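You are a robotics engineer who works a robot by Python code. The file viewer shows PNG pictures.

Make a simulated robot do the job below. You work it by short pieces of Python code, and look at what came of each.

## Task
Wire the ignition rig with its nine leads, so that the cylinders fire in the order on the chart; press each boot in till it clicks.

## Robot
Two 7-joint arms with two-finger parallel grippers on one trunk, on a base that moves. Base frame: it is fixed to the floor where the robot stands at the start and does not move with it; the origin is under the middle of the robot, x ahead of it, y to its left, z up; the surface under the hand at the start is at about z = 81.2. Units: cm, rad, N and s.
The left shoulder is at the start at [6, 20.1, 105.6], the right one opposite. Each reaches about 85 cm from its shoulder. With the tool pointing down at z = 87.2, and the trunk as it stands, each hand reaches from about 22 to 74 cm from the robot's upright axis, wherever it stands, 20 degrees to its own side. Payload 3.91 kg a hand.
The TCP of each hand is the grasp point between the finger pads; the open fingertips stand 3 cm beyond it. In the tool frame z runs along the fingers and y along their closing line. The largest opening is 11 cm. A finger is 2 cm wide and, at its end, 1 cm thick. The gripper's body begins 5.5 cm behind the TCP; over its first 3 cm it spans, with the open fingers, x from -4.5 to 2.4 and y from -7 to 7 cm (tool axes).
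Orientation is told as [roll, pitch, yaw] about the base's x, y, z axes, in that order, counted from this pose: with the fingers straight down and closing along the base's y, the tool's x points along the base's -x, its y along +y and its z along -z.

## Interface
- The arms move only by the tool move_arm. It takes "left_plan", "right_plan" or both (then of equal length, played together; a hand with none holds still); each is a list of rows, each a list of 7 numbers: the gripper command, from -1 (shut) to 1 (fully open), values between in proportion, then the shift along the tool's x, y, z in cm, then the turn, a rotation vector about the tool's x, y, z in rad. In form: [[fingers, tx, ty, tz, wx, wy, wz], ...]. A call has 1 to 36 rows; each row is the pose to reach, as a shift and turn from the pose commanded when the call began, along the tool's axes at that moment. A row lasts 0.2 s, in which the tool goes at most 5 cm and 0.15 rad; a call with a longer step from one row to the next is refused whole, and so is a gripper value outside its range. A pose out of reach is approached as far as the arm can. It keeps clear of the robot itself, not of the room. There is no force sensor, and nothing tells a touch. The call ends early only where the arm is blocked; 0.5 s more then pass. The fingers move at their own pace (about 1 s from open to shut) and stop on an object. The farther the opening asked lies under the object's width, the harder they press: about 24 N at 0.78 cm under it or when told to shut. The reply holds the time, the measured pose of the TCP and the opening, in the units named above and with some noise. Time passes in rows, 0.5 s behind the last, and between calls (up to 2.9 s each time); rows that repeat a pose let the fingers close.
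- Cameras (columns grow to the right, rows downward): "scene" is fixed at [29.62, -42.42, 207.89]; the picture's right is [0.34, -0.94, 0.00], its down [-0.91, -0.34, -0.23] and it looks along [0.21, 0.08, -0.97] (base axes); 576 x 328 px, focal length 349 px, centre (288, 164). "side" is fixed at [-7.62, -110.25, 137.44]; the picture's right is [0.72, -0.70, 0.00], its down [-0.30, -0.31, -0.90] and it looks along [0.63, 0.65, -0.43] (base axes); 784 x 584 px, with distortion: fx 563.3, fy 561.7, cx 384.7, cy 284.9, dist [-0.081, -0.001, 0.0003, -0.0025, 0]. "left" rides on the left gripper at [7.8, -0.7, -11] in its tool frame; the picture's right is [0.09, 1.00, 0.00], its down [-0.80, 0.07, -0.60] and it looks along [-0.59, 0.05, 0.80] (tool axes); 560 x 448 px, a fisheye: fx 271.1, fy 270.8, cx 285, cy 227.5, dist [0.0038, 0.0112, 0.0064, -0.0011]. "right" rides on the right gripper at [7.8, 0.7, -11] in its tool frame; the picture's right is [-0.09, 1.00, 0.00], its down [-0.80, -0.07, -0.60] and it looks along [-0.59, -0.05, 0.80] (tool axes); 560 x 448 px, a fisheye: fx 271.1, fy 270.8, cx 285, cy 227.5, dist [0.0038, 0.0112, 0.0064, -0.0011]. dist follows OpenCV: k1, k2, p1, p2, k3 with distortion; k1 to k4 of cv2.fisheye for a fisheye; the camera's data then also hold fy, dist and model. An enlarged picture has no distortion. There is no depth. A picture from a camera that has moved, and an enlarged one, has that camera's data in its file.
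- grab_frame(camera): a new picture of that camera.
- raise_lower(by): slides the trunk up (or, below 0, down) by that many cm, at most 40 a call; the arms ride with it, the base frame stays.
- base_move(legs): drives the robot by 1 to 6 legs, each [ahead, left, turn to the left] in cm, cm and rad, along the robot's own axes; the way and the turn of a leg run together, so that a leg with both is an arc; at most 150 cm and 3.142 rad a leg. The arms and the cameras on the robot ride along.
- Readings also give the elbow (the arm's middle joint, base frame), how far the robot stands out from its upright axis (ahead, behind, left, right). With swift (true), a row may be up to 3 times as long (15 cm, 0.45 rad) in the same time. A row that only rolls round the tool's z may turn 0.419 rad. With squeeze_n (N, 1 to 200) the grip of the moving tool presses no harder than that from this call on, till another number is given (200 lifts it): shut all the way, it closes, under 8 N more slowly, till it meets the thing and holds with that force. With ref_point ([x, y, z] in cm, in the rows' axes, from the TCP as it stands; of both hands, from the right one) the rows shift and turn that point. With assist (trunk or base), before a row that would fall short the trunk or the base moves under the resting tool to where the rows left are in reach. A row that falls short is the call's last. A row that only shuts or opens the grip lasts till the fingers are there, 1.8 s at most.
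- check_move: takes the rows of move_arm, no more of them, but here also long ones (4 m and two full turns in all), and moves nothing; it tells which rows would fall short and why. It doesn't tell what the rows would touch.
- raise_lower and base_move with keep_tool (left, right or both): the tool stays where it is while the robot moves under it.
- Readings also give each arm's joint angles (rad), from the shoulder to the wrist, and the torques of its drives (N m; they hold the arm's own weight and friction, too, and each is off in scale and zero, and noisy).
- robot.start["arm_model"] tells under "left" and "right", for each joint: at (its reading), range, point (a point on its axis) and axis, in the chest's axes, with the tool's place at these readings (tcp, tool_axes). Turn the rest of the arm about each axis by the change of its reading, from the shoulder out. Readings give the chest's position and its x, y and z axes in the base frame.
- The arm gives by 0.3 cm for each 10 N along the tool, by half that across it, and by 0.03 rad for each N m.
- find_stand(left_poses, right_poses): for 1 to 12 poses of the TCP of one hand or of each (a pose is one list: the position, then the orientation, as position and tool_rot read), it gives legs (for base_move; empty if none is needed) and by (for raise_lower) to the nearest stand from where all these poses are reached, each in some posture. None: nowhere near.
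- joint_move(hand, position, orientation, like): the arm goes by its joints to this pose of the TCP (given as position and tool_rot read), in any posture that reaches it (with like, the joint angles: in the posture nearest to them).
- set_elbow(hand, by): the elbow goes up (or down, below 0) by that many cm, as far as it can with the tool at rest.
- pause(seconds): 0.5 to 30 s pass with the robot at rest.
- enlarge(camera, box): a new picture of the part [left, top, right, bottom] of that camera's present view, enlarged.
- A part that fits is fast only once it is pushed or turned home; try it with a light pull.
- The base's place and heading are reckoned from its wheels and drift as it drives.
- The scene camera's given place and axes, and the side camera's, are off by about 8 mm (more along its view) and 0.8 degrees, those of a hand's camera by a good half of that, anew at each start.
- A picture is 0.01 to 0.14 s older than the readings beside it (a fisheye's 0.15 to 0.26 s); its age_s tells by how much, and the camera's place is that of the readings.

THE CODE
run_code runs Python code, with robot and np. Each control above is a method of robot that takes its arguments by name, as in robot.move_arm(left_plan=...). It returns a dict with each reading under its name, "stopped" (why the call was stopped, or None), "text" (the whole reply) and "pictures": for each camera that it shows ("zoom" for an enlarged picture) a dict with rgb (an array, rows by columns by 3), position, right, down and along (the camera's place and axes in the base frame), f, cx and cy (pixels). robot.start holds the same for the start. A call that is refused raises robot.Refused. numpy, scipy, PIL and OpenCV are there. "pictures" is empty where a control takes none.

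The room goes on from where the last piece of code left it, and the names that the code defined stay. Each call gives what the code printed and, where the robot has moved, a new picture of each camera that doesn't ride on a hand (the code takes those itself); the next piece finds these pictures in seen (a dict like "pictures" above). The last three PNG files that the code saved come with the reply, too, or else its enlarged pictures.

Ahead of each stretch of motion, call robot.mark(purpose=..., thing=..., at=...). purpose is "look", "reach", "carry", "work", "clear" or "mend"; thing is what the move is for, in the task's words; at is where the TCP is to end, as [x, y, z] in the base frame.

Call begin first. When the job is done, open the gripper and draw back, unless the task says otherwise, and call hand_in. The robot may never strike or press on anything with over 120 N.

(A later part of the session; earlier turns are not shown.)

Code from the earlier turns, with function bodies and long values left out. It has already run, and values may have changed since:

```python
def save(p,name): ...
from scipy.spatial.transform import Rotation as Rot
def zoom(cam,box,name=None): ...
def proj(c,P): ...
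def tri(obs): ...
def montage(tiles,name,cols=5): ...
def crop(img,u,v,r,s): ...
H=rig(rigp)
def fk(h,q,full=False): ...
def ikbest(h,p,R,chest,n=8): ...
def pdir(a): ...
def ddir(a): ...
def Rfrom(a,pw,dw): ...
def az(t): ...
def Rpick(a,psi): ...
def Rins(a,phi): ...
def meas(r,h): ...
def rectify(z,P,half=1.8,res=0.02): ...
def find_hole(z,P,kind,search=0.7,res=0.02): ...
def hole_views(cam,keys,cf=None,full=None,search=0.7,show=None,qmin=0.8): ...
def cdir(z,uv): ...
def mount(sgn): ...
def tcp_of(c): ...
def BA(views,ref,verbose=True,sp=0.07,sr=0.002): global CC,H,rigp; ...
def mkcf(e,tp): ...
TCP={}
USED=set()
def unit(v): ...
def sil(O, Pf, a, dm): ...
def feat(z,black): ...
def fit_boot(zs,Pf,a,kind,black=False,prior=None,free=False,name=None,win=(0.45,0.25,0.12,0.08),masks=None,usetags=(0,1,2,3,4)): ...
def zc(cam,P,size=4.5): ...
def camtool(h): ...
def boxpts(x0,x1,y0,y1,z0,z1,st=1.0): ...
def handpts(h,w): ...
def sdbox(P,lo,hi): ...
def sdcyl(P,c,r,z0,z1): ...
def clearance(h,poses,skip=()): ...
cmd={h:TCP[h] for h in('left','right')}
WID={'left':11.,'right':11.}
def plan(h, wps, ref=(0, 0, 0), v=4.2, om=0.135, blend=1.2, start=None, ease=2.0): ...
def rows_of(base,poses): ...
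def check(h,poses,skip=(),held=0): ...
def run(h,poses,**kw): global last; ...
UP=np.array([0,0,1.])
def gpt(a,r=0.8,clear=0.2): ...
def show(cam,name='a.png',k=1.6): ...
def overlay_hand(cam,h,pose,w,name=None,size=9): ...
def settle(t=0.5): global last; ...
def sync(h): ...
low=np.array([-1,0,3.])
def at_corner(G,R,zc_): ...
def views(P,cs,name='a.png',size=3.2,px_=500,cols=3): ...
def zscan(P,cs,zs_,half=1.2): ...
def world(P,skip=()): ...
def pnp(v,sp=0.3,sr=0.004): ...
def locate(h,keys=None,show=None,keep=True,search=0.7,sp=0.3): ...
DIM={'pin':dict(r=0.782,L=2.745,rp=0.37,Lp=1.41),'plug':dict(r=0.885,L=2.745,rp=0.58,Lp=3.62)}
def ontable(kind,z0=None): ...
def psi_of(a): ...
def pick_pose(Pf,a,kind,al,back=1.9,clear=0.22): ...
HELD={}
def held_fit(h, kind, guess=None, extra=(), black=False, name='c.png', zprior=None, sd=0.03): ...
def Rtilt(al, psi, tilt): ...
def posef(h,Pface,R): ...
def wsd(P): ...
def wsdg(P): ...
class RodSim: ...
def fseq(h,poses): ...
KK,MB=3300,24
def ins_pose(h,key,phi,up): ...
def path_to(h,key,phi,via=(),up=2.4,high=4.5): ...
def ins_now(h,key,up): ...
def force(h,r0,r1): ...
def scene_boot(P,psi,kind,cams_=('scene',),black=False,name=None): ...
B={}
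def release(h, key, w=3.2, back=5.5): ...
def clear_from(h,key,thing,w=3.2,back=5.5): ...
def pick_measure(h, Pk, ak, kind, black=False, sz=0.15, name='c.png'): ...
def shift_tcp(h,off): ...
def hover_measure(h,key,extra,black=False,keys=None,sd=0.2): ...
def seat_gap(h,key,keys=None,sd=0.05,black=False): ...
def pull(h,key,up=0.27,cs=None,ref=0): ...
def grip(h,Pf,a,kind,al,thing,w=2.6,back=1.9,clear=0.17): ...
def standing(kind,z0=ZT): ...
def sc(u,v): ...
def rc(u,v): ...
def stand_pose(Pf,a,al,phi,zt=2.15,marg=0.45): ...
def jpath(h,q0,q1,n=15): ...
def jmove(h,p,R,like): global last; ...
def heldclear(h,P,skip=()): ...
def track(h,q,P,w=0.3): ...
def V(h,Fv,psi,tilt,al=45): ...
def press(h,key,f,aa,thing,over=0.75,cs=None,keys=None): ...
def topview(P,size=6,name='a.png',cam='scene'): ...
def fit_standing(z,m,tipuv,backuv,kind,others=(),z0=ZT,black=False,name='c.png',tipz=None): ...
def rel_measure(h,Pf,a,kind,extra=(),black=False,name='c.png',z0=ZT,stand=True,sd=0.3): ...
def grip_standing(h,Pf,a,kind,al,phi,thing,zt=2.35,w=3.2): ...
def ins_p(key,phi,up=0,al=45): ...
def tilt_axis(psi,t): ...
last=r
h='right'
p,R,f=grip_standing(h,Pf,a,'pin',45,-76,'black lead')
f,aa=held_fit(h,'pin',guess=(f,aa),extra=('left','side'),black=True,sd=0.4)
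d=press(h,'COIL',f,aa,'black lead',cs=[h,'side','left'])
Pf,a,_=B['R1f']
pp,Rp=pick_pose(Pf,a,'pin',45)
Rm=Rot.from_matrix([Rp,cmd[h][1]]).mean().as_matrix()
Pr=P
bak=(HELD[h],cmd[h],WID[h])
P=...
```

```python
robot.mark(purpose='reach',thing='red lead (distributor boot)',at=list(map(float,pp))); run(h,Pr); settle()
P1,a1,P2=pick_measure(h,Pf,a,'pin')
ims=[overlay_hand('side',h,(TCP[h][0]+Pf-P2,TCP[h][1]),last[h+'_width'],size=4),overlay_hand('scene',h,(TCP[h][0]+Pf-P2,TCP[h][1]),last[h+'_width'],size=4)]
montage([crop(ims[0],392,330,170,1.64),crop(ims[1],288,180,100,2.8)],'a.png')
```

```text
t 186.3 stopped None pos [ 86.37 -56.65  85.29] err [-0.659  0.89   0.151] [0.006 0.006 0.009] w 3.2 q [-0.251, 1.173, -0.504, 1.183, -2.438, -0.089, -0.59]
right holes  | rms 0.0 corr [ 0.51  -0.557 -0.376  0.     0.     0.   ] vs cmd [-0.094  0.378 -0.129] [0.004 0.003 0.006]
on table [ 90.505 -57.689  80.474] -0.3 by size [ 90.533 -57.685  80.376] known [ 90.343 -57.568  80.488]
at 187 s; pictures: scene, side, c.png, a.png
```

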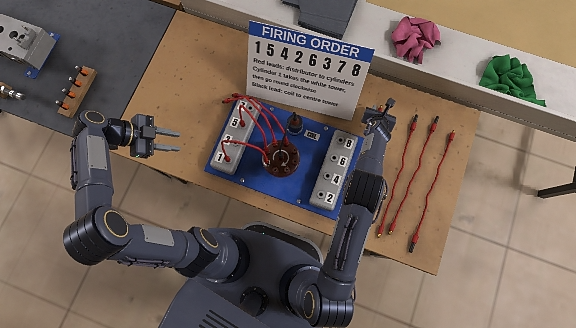

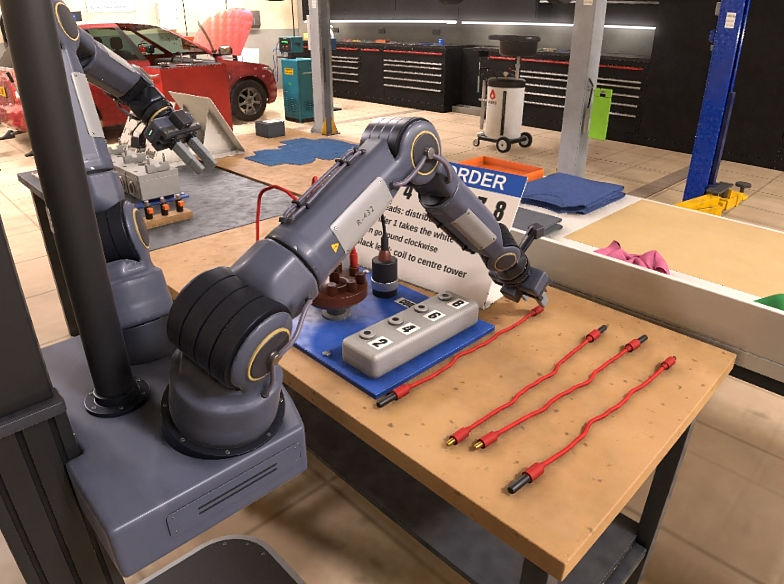

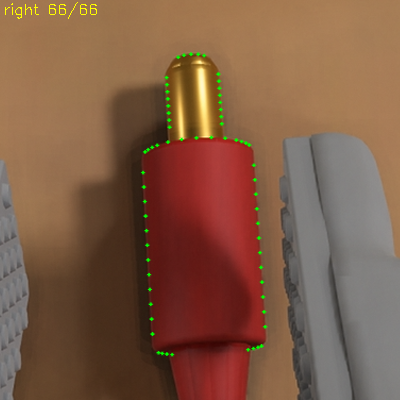

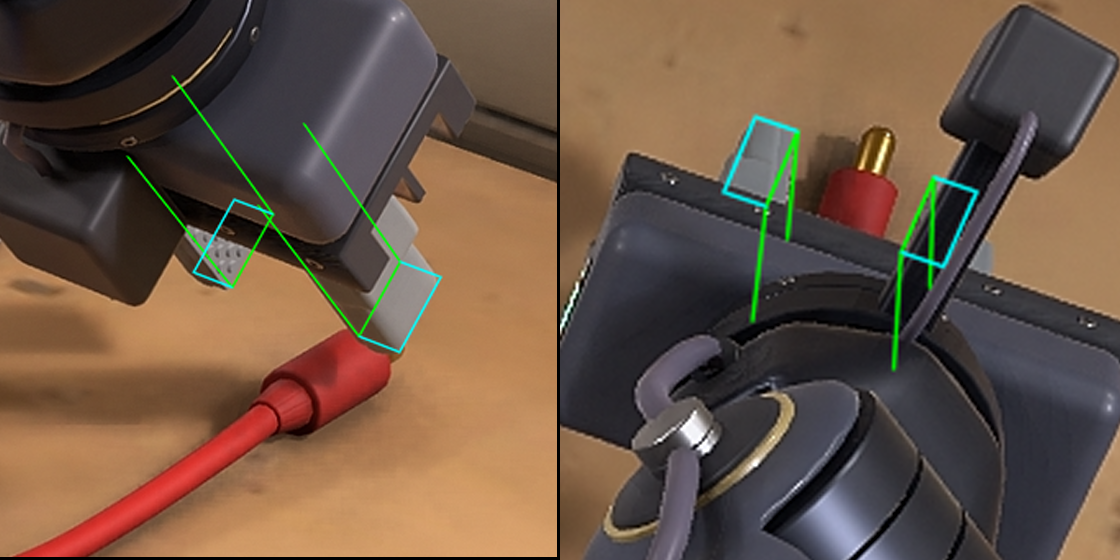

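```python
shift_tcp(h,Pf-(0.3*P1+0.7*P2)); grip(h,Pf,a1,'pin',45,'red lead (distributor boot)',clear=0.12); pp,Rp=cmd[h]; PP={}
for nm,via in[('c',[(pp+UP*3,Rp,0),V(h,[84,-67,98],-25,55),V(h,[72,-51,98],-55,85),V(h,[63,-38,94.5],-65,90)]),
              ('d',[(pp+UP*3,Rp,0),V(h,[84,-70,100],-25,55),V(h,[72,-53,98],-55,85),V(h,[63,-38,94.5],-65,90)]),
              ('e',[(pp+UP*3,Rp,0),V(h,[83,-68,101],-25,60),V(h,[70,-52,98],-55,85),V(h,[63,-38,94.5],-65,90)])]:
    P=path_to(h,'T315',-65,via,up=2.4,high=3.4); PP[nm]=P; sq=[(Pf,a)]+fseq(h,P); s_=RodSim(Pf,a,az(179.4),k=KK,mb=MB).go(sq)
    print(nm,len(P),s_.boot(),s_.X[-1]); check(h,P,held=1.5)
```

```text
{('finger', 'table'): (0.11, 2)}
t 188.7 stopped None pos [ 86.87 -57.4   82.89] err [-0.159  0.153  0.265] [ 0.004  0.002 -0.007] w 1.46 q [-0.199, 1.22, -0.459, 1.145, -2.436, -0.049, -0.618]
c 22 (array([ 48.563, -56.304,  82.919]), -117, 64) [ 47.915 -57.575  80.032]
rows 22 clear {('finger', 'table'): (1.12, 0)}
right hand would fall short: row 8, 9, 10, 11, 12, 13, 14, 15 (row 8: joint 4 at its end (1 is at the shoulder); short by 2.2 cm and 0.122 rad; another posture of the arm reaches the last pose; with assist the robot looks for a place from which the rows are in reach)
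d 23 (array([ 50.68 , -57.084,  82.938]), -112, 65) [ 50.153 -58.359  80.029]
rows 23 clear {('finger', 'table'): (1.09, 0)}
right hand would fall short: row 8, 9, 10, 11, 12, 13, 14, 15, 16 (row 8: joint 4 at its end (1 is at the shoulder); short by 2.7 cm and 0.122 rad; another posture of the arm reaches the last pose; with assist the robot looks for a place from which the rows are in reach)
e 23 (array([ 50.994, -56.951,  82.962]), -112, 66) [ 50.501 -58.174  80.024]
rows 23 clear {('finger', 'table'): (1.1, 0)}
right hand would fall short: row 8, 9, 10, 11, 12, 13, 14, 15 (row 8: joint 4 at its end (1 is at the shoulder); short by 2.2 cm and 0.105 rad; another posture of the arm reaches the last pose; with assist the robot looks for a place from which the rows are in reach)
at 189 s; pictures: scene, side
```

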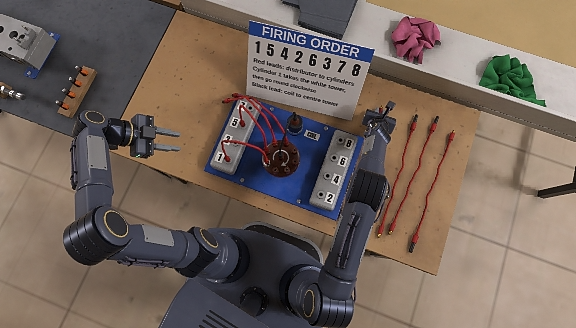

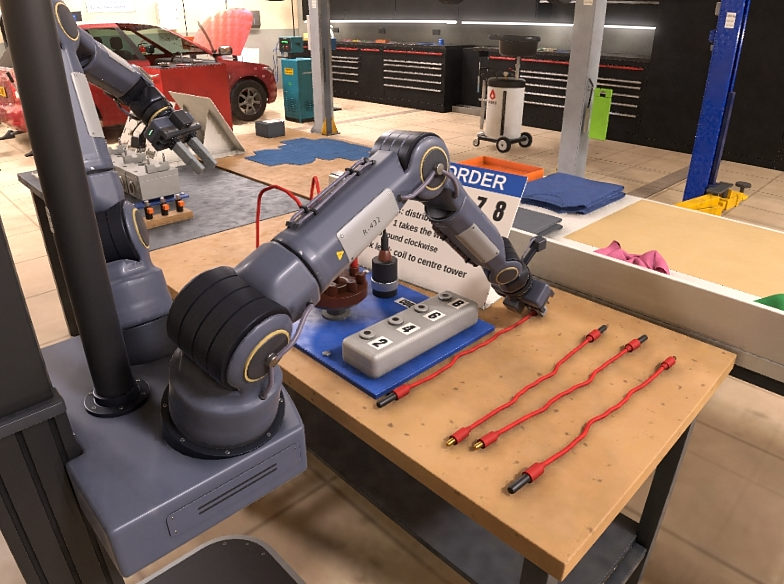

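```python
for nm,via in[('f',[(pp+UP*3,Rp,0),V(h,[85,-68,102],-15,15),V(h,[70,-56,100],-55,60),V(h,[63,-39,94.7],-65,90)]),
              ('g',[(pp+UP*3,Rp,0),V(h,[86,-72,102],-15,12),V(h,[70,-58,100],-55,60),V(h,[63,-39,94.7],-65,90)]),
              ('h',[(pp+UP*3,Rp,0),V(h,[84,-70,106],-20,15),V(h,[69,-58,100],-55,60),V(h,[63,-39,94.7],-65,90)])]:
    P=path_to(h,'T315',-65,via,up=2.4,high=3.4); PP[nm]=P; sq=[(Pf,a)]+fseq(h,P); s_=RodSim(Pf,a,az(179.4),k=KK,mb=MB).go(sq)
    print(nm,len(P),s_.boot(),s_.X[-1]); check(h,P,held=1.5)
```

```text
f 23 (array([ 46.322, -55.962,  82.826]), -122, 60) [ 45.46  -57.345  80.048]
rows 23 clear {('finger', 'table'): (1.16, 0)}
every row is in reach
g 25 (array([ 47.93 , -56.499,  82.867]), -118, 61) [ 47.196 -57.857  80.041]
rows 25 clear {('finger', 'table'): (1.08, 0)}
every row is in reach
h 25 (array([ 48.681, -56.672,  82.889]), -117, 62) [ 48.007 -58.006  80.037]
rows 25 clear {('finger', 'table'): (1.09, 0)}
every row is in reach
at 189 s; pictures: scene, side
```

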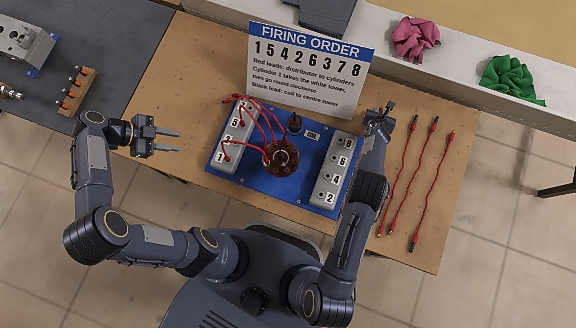

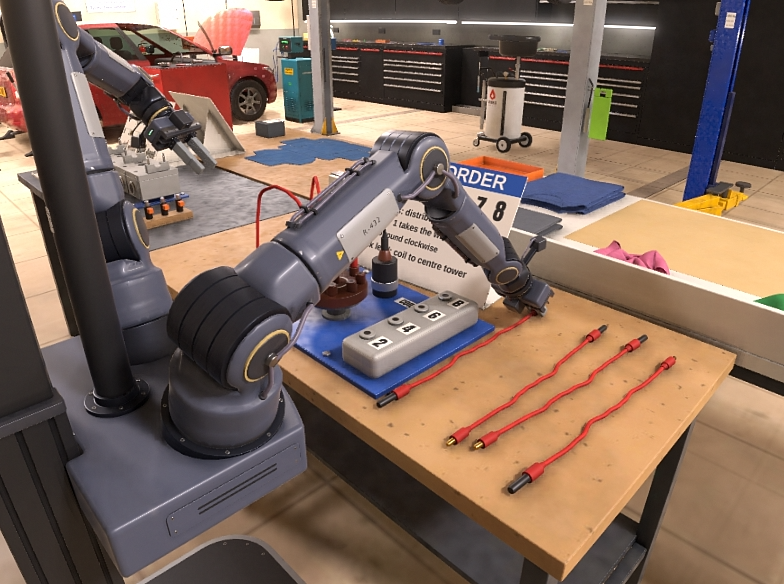

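```python
P=PP['h']; robot.mark(purpose='carry',thing='red lead (distributor boot)',at=list(map(float,P[-1][0])))
run(h,P); settle(); HOV=last; locate('left',keep=False)
f,aa=hover_measure(h,'T315',(),keys=[k for k in H if k not in USED]); views(H['T315']+UP*2.5,['side','scene','left'],size=4,name='b.png'); save(zoom('scene',[250,100,400,240]),'a.png')
```

```text
t 194.1 stopped None pos [ 61.56 -34.76  96.08] err [-0.001  0.192  0.034] [ 0.004  0.001 -0.004] w 1.46 q [-0.717, 1.107, -0.911, 1.361, -1.976, -1.539, 0.808]
left holes T180 T225 T315 W2 W3 W4 W7 | rms 0.4 corr [ 0.476  0.147 -0.163 -0.001  0.    -0.002] vs cmd [-0.046  0.105 -0.011] [-0.    -0.001  0.   ]
right holes T180 T225 T270 T315 | rms 0.5 corr [ 0.618 -0.345 -0.262 -0.001  0.    -0.001] vs cmd [ 0.534 -0.316 -0.153] [ 0.    -0.002 -0.002]
held face [ 0.827 -0.067  3.616] axis [ 0.76  -0.032  0.649] alpha 49.5 d [-0.005 -0.067 -0.238]
face [ 0.675 -0.434  2.417] axis [ 0.062 -0.052 -0.997] tip [ 0.762 -0.508  1.012]
at 195 s; pictures: scene, side, c.png, b.png, a.png
```

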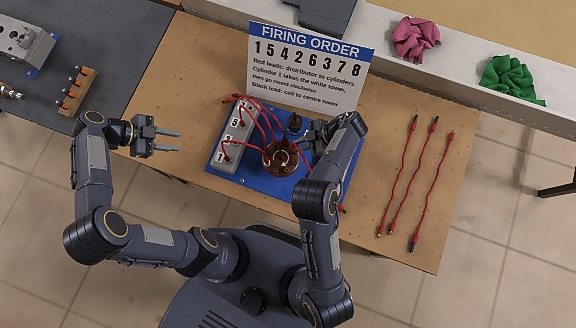

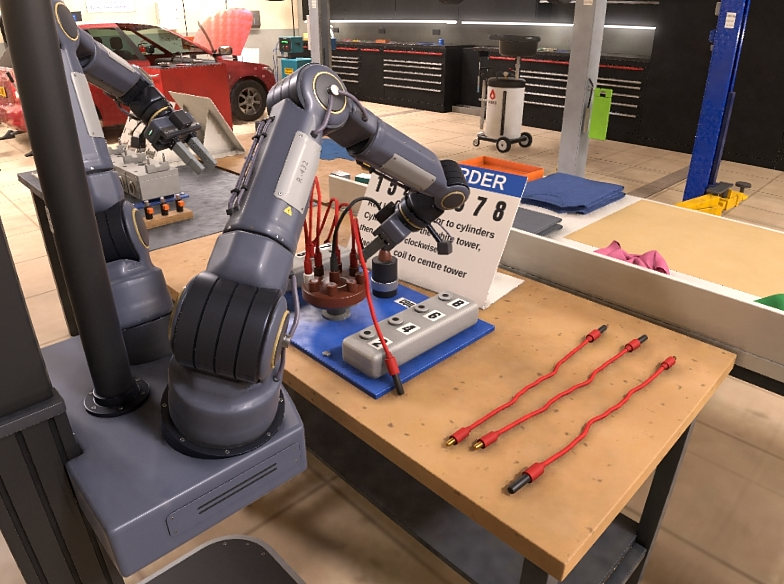

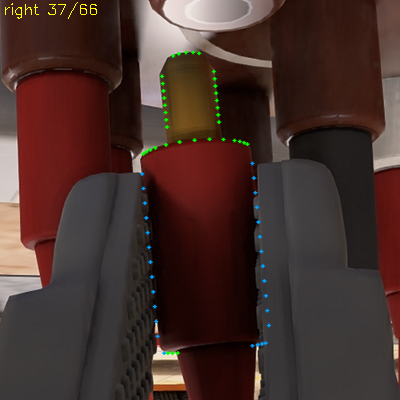

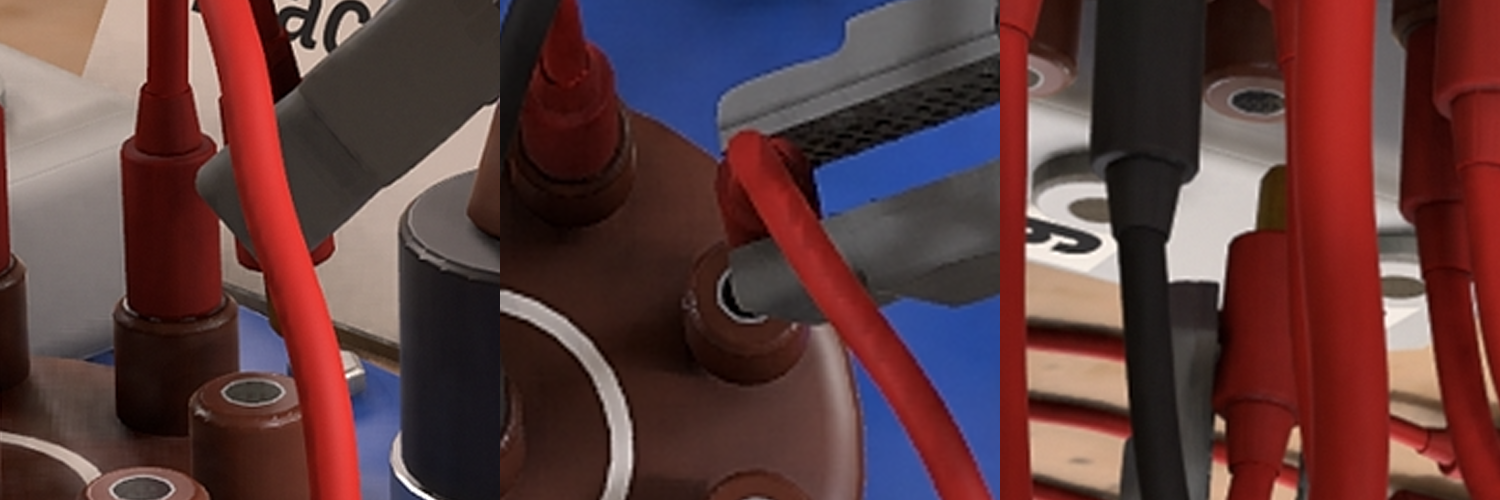

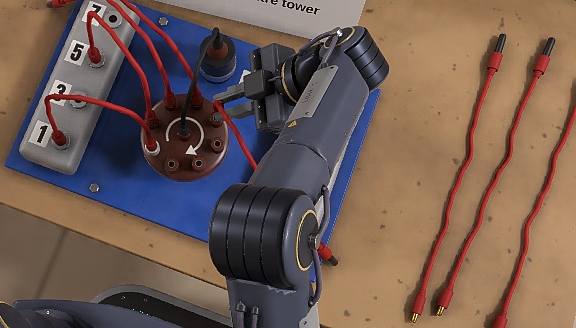

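```python
g0=(np.array([0.75,-0.05,3.88]),unit([0.725,-0.03,0.688]))
f,aa=held_fit(h,'pin',guess=g0,extra=('side','left'),sd=0.08)
p,R=TCP[h]; Pf=p+R@f; print(Pf-H['T315'],R@aa)
zS=zc('side',H['T315']+UP*2.5,4.5); c=proj(zS,H['T315']+UP*2.5)[0]; px=zS['f']/((H['T315']+UP*2.5-zS['position'])@zS['along']); print('face in side crop',(proj(zS,Pf)[0]-c)*250/(4*px)+250,'seen about 285, 257')
```

```text
held face [ 0.718 -0.103  3.846] axis [ 0.761 -0.034  0.648] alpha 49.6 d [-0.032 -0.053 -0.034]
[ 0.607 -0.202  2.334] [ 0.065 -0.052 -0.997]
face in side crop [286.78  252.533] seen about 285, 257
at 195 s; pictures: c.png
```

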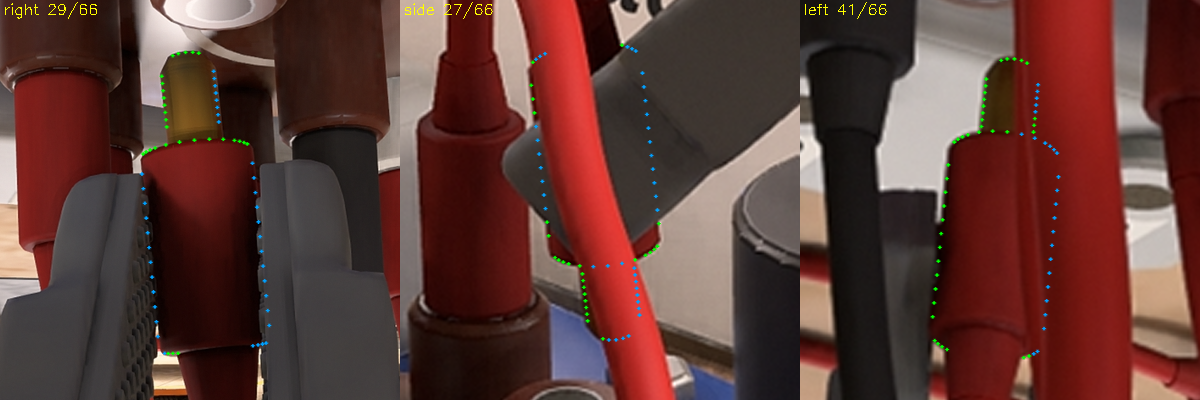

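```python
d=press(h,'T315',f,aa,'red lead (distributor boot)',cs=[h,'side','left'])
if d[2]<0.15: pull(h,'T315',cs=[h,'side','left'])
```

```text
t 196.6 stopped None pos [ 61.2  -34.71  93.5 ] err [-0.49   0.52   0.865] [0.011 0.012 0.008] w 1.43 q [-0.642, 1.166, -0.853, 1.335, -1.939, -1.576, 0.782]
right holes T225 | rms 0.0 corr [ 0.557 -0.393 -0.238 -0.     0.     0.   ] vs cmd [0.072 0.042 0.669] [0.012 0.01  0.006]
  face rel. seat [ 0.03   0.072 -0.044] force [-3.15  -8.138 26.147]
t 197.3 stopped None pos [ 61.19 -34.78  93.75] err [-0.5    0.45   0.095] [-0.006  0.005 -0.002] w 1.42 q [-0.66, 1.152, -0.86, 1.354, -1.948, -1.557, 0.789]
right holes T270 T225 | rms 0.1 corr [ 0.507 -0.322 -0.358  0.     0.    -0.001] vs cmd [-0.012  0.124 -0.296] [-0.01   0.001 -0.004]
  face rel. seat [-0.006  0.099 -0.047] force [  5.906   3.402 -11.27 ]
at 198 s; pictures: scene, side, a.png, b.png
```

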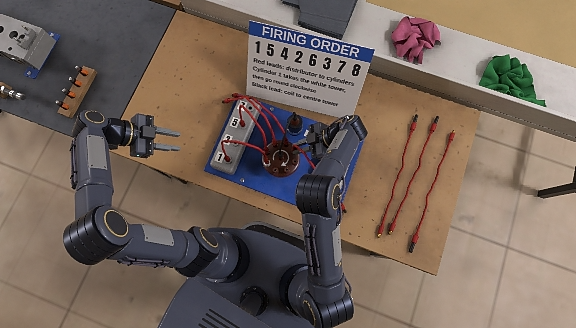

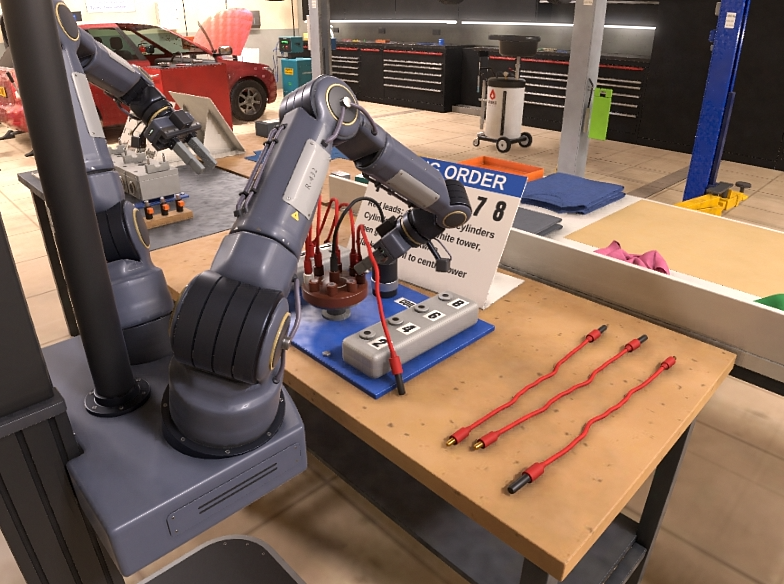

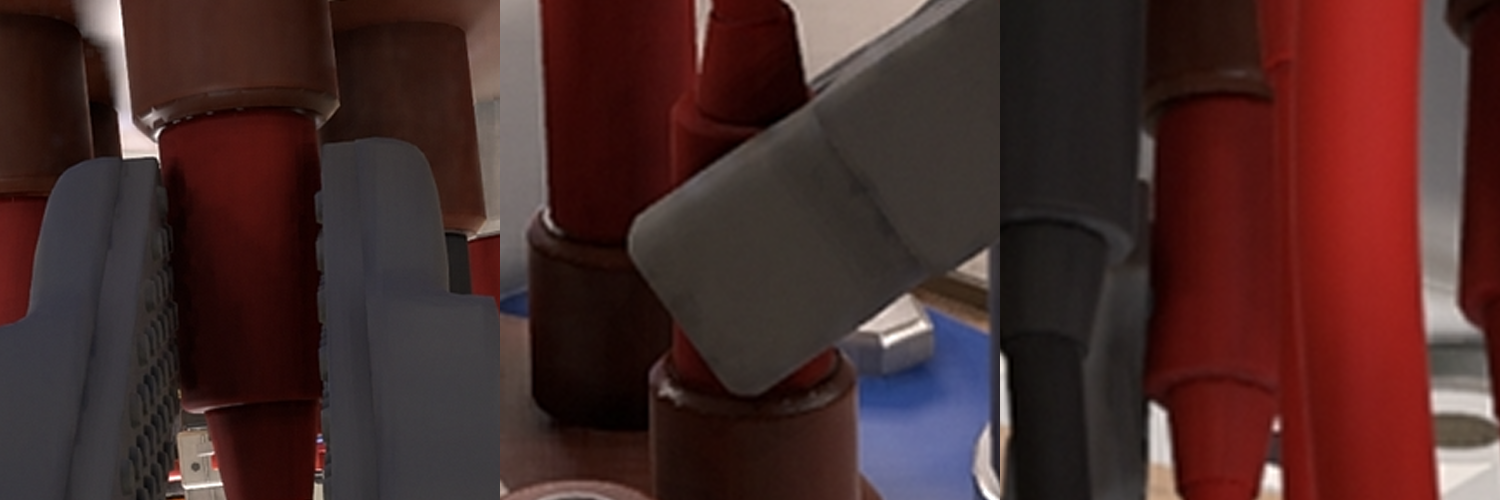

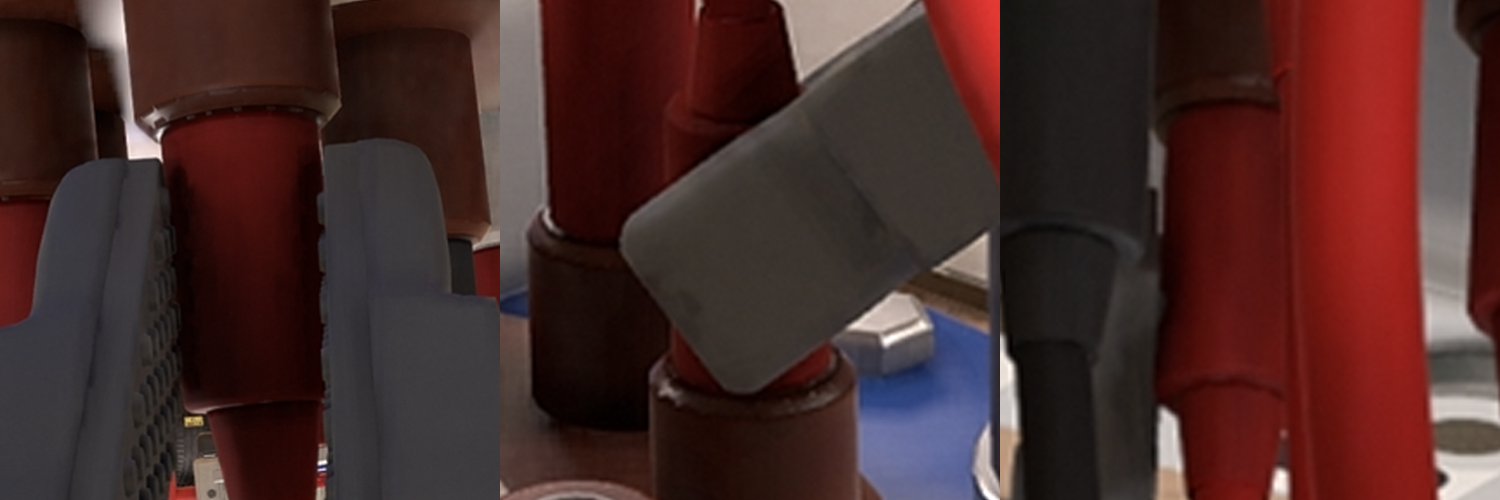

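```python
import inspect
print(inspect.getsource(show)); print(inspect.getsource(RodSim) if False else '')
show('scene','a.png',2.2); show('side','b.png',1.6); show('right','c.png',1.6)
```

```text
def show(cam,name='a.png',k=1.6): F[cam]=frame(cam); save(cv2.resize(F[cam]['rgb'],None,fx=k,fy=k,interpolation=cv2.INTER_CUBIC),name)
at 198 s; pictures: a.png, b.png, c.png
```

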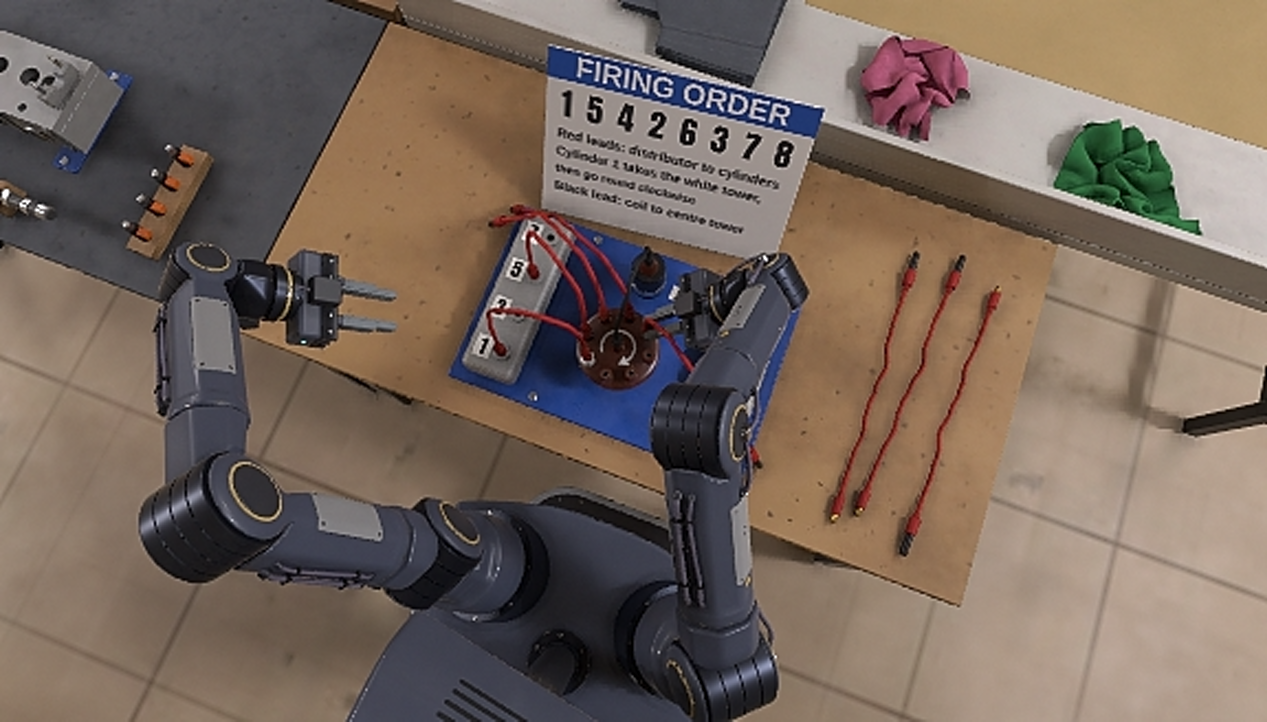

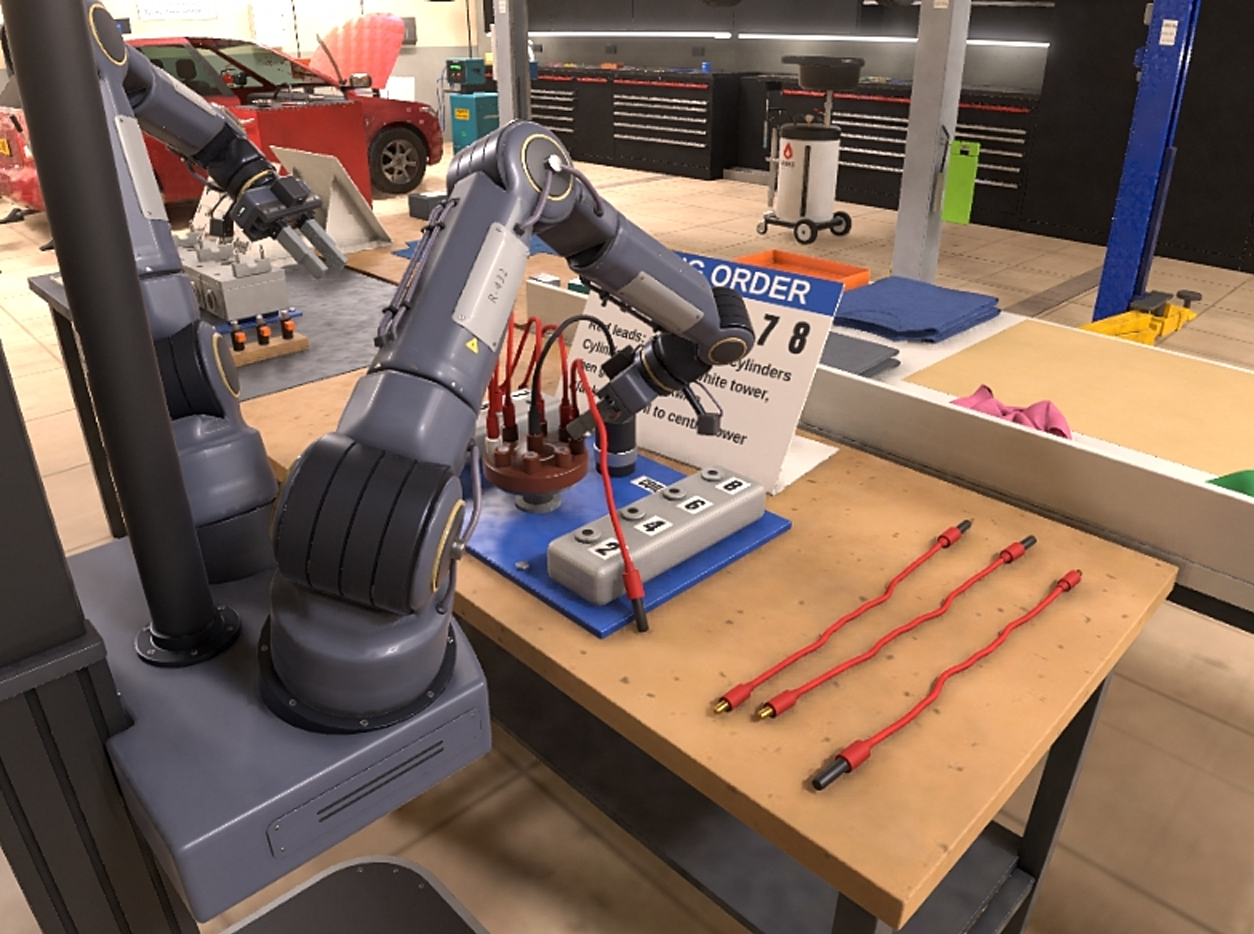

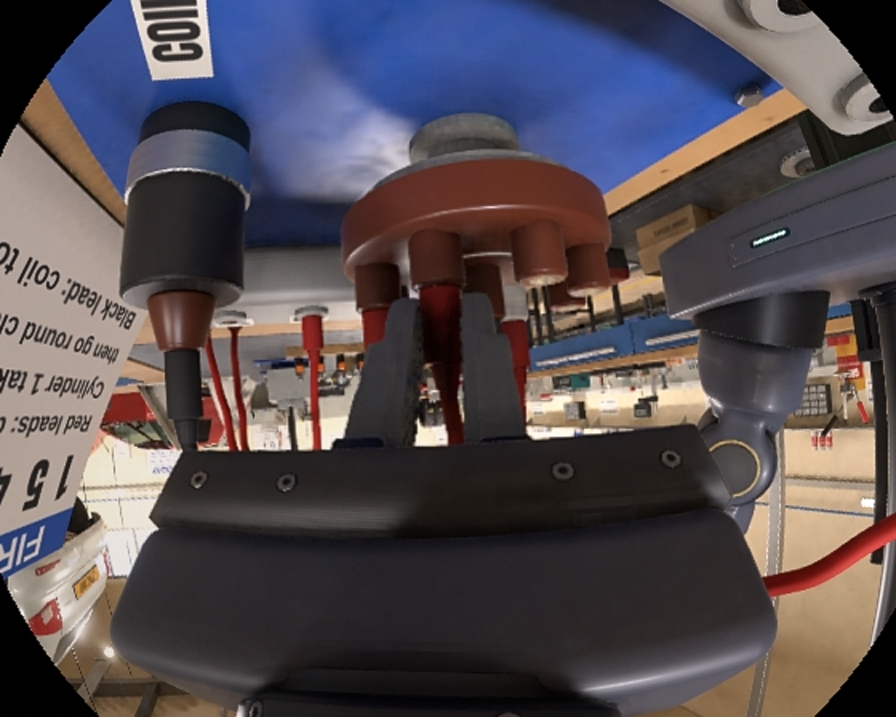

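```python
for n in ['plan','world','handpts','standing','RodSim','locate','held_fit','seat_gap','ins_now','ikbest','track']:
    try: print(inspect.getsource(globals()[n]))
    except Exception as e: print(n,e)
Pq=np.array([46,-56.5,83.])
z,m=topview(Pq,6,'a.png','side'); z2,m2=topview(Pq,6,'b.png','scene')
```

```text
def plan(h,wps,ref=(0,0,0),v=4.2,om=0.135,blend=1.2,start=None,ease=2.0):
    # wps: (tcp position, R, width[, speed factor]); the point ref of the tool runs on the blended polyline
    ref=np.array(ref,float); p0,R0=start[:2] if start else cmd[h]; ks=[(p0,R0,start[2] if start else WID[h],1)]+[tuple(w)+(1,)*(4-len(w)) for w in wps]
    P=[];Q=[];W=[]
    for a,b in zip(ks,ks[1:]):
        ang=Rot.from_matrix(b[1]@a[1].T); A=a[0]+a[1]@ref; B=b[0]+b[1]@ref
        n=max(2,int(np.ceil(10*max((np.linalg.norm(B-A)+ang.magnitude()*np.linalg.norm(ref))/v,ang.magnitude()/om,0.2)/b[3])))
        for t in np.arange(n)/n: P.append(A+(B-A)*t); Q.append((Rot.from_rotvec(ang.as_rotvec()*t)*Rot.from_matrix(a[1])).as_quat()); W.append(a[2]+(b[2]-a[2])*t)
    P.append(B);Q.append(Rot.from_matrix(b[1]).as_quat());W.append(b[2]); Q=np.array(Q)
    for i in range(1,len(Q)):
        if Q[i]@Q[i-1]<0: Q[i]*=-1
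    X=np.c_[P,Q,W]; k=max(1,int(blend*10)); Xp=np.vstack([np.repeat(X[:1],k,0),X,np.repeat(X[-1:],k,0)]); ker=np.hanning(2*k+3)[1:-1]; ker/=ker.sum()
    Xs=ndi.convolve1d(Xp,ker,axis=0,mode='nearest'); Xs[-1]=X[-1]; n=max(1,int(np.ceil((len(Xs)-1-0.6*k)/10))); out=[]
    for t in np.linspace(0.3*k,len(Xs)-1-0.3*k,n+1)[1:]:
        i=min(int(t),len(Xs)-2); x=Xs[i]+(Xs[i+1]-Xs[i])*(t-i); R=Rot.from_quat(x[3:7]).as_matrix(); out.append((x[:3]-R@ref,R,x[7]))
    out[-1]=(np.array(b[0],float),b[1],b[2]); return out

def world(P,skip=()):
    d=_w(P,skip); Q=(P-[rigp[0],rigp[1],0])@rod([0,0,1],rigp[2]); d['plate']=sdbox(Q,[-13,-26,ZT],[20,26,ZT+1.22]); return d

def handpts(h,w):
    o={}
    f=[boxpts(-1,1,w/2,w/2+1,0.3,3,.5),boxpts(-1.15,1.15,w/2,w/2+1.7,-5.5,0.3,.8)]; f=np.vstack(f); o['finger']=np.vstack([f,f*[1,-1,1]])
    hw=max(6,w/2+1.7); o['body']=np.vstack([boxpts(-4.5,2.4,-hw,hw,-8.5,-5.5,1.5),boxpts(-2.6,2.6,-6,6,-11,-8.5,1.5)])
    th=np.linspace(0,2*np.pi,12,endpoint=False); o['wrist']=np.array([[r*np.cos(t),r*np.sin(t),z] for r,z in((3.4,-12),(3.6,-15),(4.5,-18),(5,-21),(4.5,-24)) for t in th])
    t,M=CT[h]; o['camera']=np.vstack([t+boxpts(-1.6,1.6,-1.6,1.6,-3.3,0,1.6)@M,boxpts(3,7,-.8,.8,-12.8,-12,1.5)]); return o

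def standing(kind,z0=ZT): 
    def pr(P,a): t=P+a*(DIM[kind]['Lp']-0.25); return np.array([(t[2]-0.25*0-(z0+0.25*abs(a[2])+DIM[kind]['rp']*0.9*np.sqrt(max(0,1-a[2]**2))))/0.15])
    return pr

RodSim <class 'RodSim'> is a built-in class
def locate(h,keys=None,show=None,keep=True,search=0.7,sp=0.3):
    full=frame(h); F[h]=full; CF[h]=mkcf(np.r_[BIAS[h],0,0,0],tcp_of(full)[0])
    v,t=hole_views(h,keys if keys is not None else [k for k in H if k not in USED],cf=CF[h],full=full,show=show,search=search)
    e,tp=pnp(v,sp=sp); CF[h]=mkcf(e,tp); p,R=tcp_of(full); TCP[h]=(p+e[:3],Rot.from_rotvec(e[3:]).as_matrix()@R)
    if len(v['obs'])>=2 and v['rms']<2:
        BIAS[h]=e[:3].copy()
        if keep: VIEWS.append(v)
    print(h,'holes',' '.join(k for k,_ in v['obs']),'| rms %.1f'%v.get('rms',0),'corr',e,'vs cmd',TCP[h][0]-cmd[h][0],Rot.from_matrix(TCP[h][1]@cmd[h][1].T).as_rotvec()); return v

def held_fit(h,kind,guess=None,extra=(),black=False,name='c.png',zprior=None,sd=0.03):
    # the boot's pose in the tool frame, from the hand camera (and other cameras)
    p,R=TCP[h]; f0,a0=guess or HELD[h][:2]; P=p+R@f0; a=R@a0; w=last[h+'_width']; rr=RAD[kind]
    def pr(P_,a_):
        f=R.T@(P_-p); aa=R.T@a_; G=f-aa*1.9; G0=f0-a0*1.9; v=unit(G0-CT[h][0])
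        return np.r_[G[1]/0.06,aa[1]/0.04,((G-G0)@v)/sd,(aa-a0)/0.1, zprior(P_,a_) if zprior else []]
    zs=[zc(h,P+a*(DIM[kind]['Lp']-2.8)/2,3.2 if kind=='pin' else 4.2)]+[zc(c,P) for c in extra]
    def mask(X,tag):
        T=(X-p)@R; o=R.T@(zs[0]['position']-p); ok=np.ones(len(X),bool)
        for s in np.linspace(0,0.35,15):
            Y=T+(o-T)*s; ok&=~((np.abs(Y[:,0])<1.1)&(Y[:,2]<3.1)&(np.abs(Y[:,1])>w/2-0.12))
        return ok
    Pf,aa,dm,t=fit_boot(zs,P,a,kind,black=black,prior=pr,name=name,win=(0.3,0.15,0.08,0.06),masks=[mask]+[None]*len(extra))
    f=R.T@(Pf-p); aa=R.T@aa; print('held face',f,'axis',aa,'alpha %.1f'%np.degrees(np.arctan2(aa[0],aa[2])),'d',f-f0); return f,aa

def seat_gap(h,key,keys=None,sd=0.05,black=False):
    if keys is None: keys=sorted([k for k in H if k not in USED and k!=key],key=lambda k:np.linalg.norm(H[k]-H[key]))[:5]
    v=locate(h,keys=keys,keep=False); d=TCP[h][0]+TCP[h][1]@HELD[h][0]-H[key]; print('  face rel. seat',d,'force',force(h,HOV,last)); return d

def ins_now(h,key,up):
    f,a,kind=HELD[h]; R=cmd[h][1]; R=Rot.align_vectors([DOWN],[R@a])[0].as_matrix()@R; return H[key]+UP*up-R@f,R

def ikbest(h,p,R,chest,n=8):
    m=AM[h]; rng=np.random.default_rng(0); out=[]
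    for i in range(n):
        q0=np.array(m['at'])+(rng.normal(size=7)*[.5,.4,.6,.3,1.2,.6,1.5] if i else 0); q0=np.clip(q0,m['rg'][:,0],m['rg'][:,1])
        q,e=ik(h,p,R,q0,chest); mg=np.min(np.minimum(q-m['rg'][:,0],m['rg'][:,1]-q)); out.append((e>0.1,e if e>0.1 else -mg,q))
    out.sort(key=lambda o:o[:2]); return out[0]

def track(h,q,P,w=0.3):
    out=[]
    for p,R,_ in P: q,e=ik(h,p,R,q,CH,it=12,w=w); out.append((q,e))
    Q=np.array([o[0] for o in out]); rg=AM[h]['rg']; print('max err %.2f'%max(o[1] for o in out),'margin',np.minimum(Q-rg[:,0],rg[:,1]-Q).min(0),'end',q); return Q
at 198 s; pictures: a.png, b.png
```

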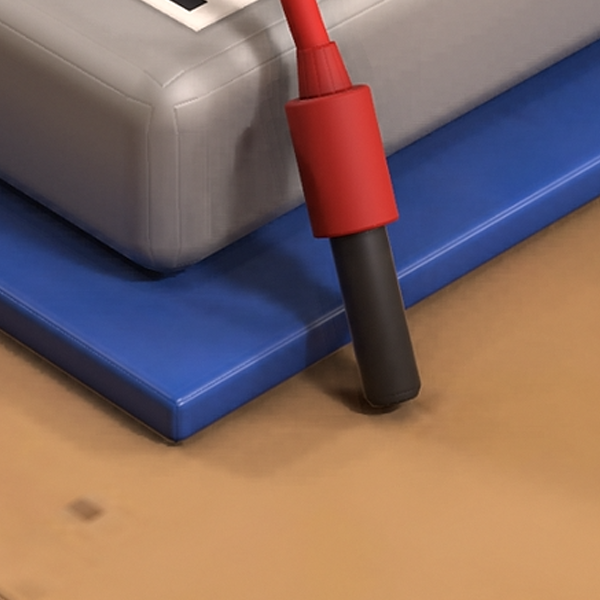

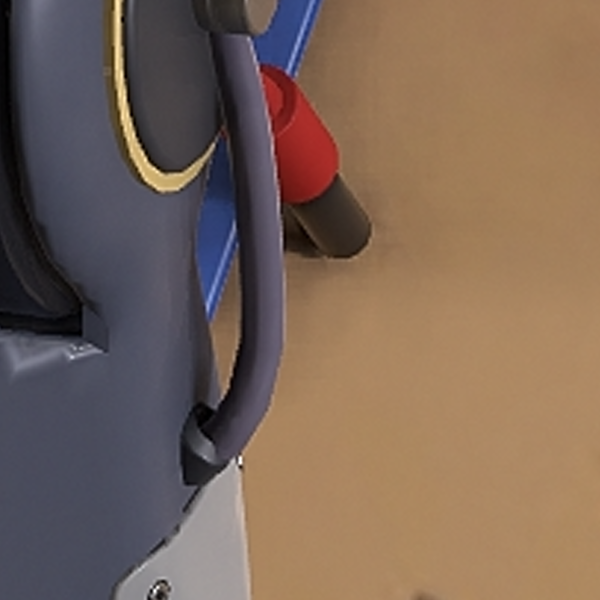

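```python
tip=tri([(z,m(393,395)),(z2,m2(345,235))]); print(tip)
bk=tri([(z,m(328,97)),(z2,m2(268,100))]); print(bk)
tip=tip[0] if isinstance(tip,tuple) else tip; bk=bk[0] if isinstance(bk,tuple) else bk
a=unit(tip-bk); print(a,np.linalg.norm(tip-bk))
Pf,a,dm,t=fit_boot([z,z2],bk+a*2.75,a,'plug',prior=standing('plug'),win=(0.3,0.2,0.1,0.08),name='c.png')
print(Pf,a,'psi %.0f tilt %.0f'%(psi_of(a),np.degrees(np.arcsin(-a[2]))),Pf+a*DIM['plug']['Lp']); B['T315']=(Pf,a,'plug')
for phi in(-60,-75,-90,-105,-120):
    p,R,f=stand_pose(Pf,a,45,phi,zt=2.35); print(phi,p,R[:,2],clearance('right',[(p,R,3.2)]))
```

```text
(array([ 47.951, -57.262,  80.061]), [np.float64(0.014185830936564715), np.float64(0.014185830936553631)])
(array([ 49.102, -54.346,  85.415]), [np.float64(0.11784064619581039), np.float64(0.11784064619580507)])
[-0.186 -0.47  -0.863] 6.203920649363862
[ 48.533 -55.577  83.072] [-0.164 -0.478 -0.863] psi -109 tilt 60 [ 47.94  -57.306  79.947]
-60 [ 49.95  -55.309  86.452] [-0.49   0.215 -0.845] {('finger', 'bank'): (-0.1, 0)}
-75 [ 49.562 -55.438  86.597] [-0.325  0.269 -0.907] {('finger', 'bank'): (0.36, 0)}
-90 [ 49.141 -55.47   86.695] [-0.146  0.283 -0.948] {('finger', 'bank'): (0.75, 0)}
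-105 [ 48.715 -55.402  86.738] [ 0.036  0.254 -0.967] {('finger', 'bank'): (0.21, 0)}
-120 [ 48.313 -55.239  86.725] [ 0.207  0.185 -0.961] {('finger', 'bank'): (-0.22, 0)}
at 198 s; pictures: c.png
```

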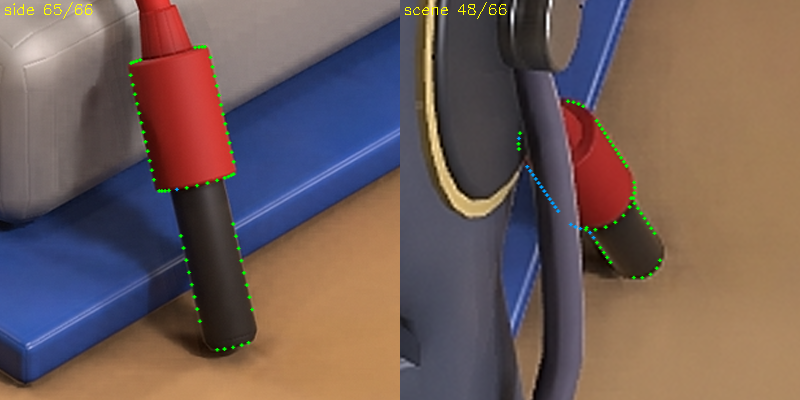

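```python
import types
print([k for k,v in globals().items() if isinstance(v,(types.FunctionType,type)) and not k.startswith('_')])
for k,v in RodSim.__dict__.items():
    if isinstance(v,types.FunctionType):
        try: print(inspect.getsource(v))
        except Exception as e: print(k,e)
print(KK,MB)
```

```text
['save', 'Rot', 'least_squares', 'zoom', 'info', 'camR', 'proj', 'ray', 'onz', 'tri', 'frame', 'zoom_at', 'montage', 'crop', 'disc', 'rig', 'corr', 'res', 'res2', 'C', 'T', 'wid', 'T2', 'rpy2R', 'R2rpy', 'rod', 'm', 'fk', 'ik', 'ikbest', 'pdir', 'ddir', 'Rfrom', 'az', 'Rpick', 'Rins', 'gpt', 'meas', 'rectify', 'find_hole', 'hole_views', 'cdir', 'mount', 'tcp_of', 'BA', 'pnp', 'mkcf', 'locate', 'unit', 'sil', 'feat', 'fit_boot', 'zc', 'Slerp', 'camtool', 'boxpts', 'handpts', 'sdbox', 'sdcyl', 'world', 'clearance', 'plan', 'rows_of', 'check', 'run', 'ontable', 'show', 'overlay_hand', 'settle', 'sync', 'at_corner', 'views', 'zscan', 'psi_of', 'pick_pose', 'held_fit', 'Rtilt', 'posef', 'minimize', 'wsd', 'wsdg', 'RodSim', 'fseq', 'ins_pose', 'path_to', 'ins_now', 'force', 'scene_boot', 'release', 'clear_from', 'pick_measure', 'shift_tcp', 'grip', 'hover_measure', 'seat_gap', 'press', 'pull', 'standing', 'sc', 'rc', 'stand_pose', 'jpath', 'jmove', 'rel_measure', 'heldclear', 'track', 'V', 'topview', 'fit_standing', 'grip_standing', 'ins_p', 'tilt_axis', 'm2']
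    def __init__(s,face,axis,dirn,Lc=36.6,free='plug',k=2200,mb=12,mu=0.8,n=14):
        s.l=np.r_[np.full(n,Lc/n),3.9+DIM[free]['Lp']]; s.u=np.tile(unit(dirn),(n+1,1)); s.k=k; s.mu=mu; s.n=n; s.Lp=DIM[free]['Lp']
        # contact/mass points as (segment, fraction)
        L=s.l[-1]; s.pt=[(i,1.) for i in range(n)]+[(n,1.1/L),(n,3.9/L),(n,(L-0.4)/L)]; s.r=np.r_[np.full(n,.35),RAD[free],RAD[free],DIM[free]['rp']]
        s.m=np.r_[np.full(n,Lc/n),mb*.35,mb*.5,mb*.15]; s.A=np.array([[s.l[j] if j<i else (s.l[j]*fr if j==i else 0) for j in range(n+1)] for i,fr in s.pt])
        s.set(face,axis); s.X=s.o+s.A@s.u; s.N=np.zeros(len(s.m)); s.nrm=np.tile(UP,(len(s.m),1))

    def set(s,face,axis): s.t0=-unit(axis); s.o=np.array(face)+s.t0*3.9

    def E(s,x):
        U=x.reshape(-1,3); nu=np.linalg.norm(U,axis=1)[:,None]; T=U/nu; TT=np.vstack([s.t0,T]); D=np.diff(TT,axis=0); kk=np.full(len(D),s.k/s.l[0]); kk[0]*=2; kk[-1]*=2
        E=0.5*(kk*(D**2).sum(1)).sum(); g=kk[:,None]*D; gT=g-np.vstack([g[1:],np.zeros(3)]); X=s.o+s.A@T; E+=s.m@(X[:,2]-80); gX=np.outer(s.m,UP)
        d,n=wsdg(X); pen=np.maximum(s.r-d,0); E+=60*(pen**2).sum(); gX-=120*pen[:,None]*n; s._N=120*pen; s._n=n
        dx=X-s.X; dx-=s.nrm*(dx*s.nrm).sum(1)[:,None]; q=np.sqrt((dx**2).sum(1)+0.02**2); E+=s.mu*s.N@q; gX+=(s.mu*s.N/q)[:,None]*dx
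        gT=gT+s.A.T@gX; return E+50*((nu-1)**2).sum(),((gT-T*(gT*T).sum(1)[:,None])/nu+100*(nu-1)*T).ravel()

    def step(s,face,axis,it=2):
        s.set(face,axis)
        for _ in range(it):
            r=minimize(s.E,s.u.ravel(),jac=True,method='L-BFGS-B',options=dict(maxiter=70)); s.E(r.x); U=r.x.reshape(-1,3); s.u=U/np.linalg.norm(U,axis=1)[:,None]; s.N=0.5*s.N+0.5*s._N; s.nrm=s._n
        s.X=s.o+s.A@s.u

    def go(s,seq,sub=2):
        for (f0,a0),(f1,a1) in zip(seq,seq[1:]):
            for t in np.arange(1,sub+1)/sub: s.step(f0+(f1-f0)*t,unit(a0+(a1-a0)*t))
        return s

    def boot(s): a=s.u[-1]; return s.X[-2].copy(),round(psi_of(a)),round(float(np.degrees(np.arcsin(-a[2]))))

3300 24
at 198 s; pictures: none, as the robot has not moved
```

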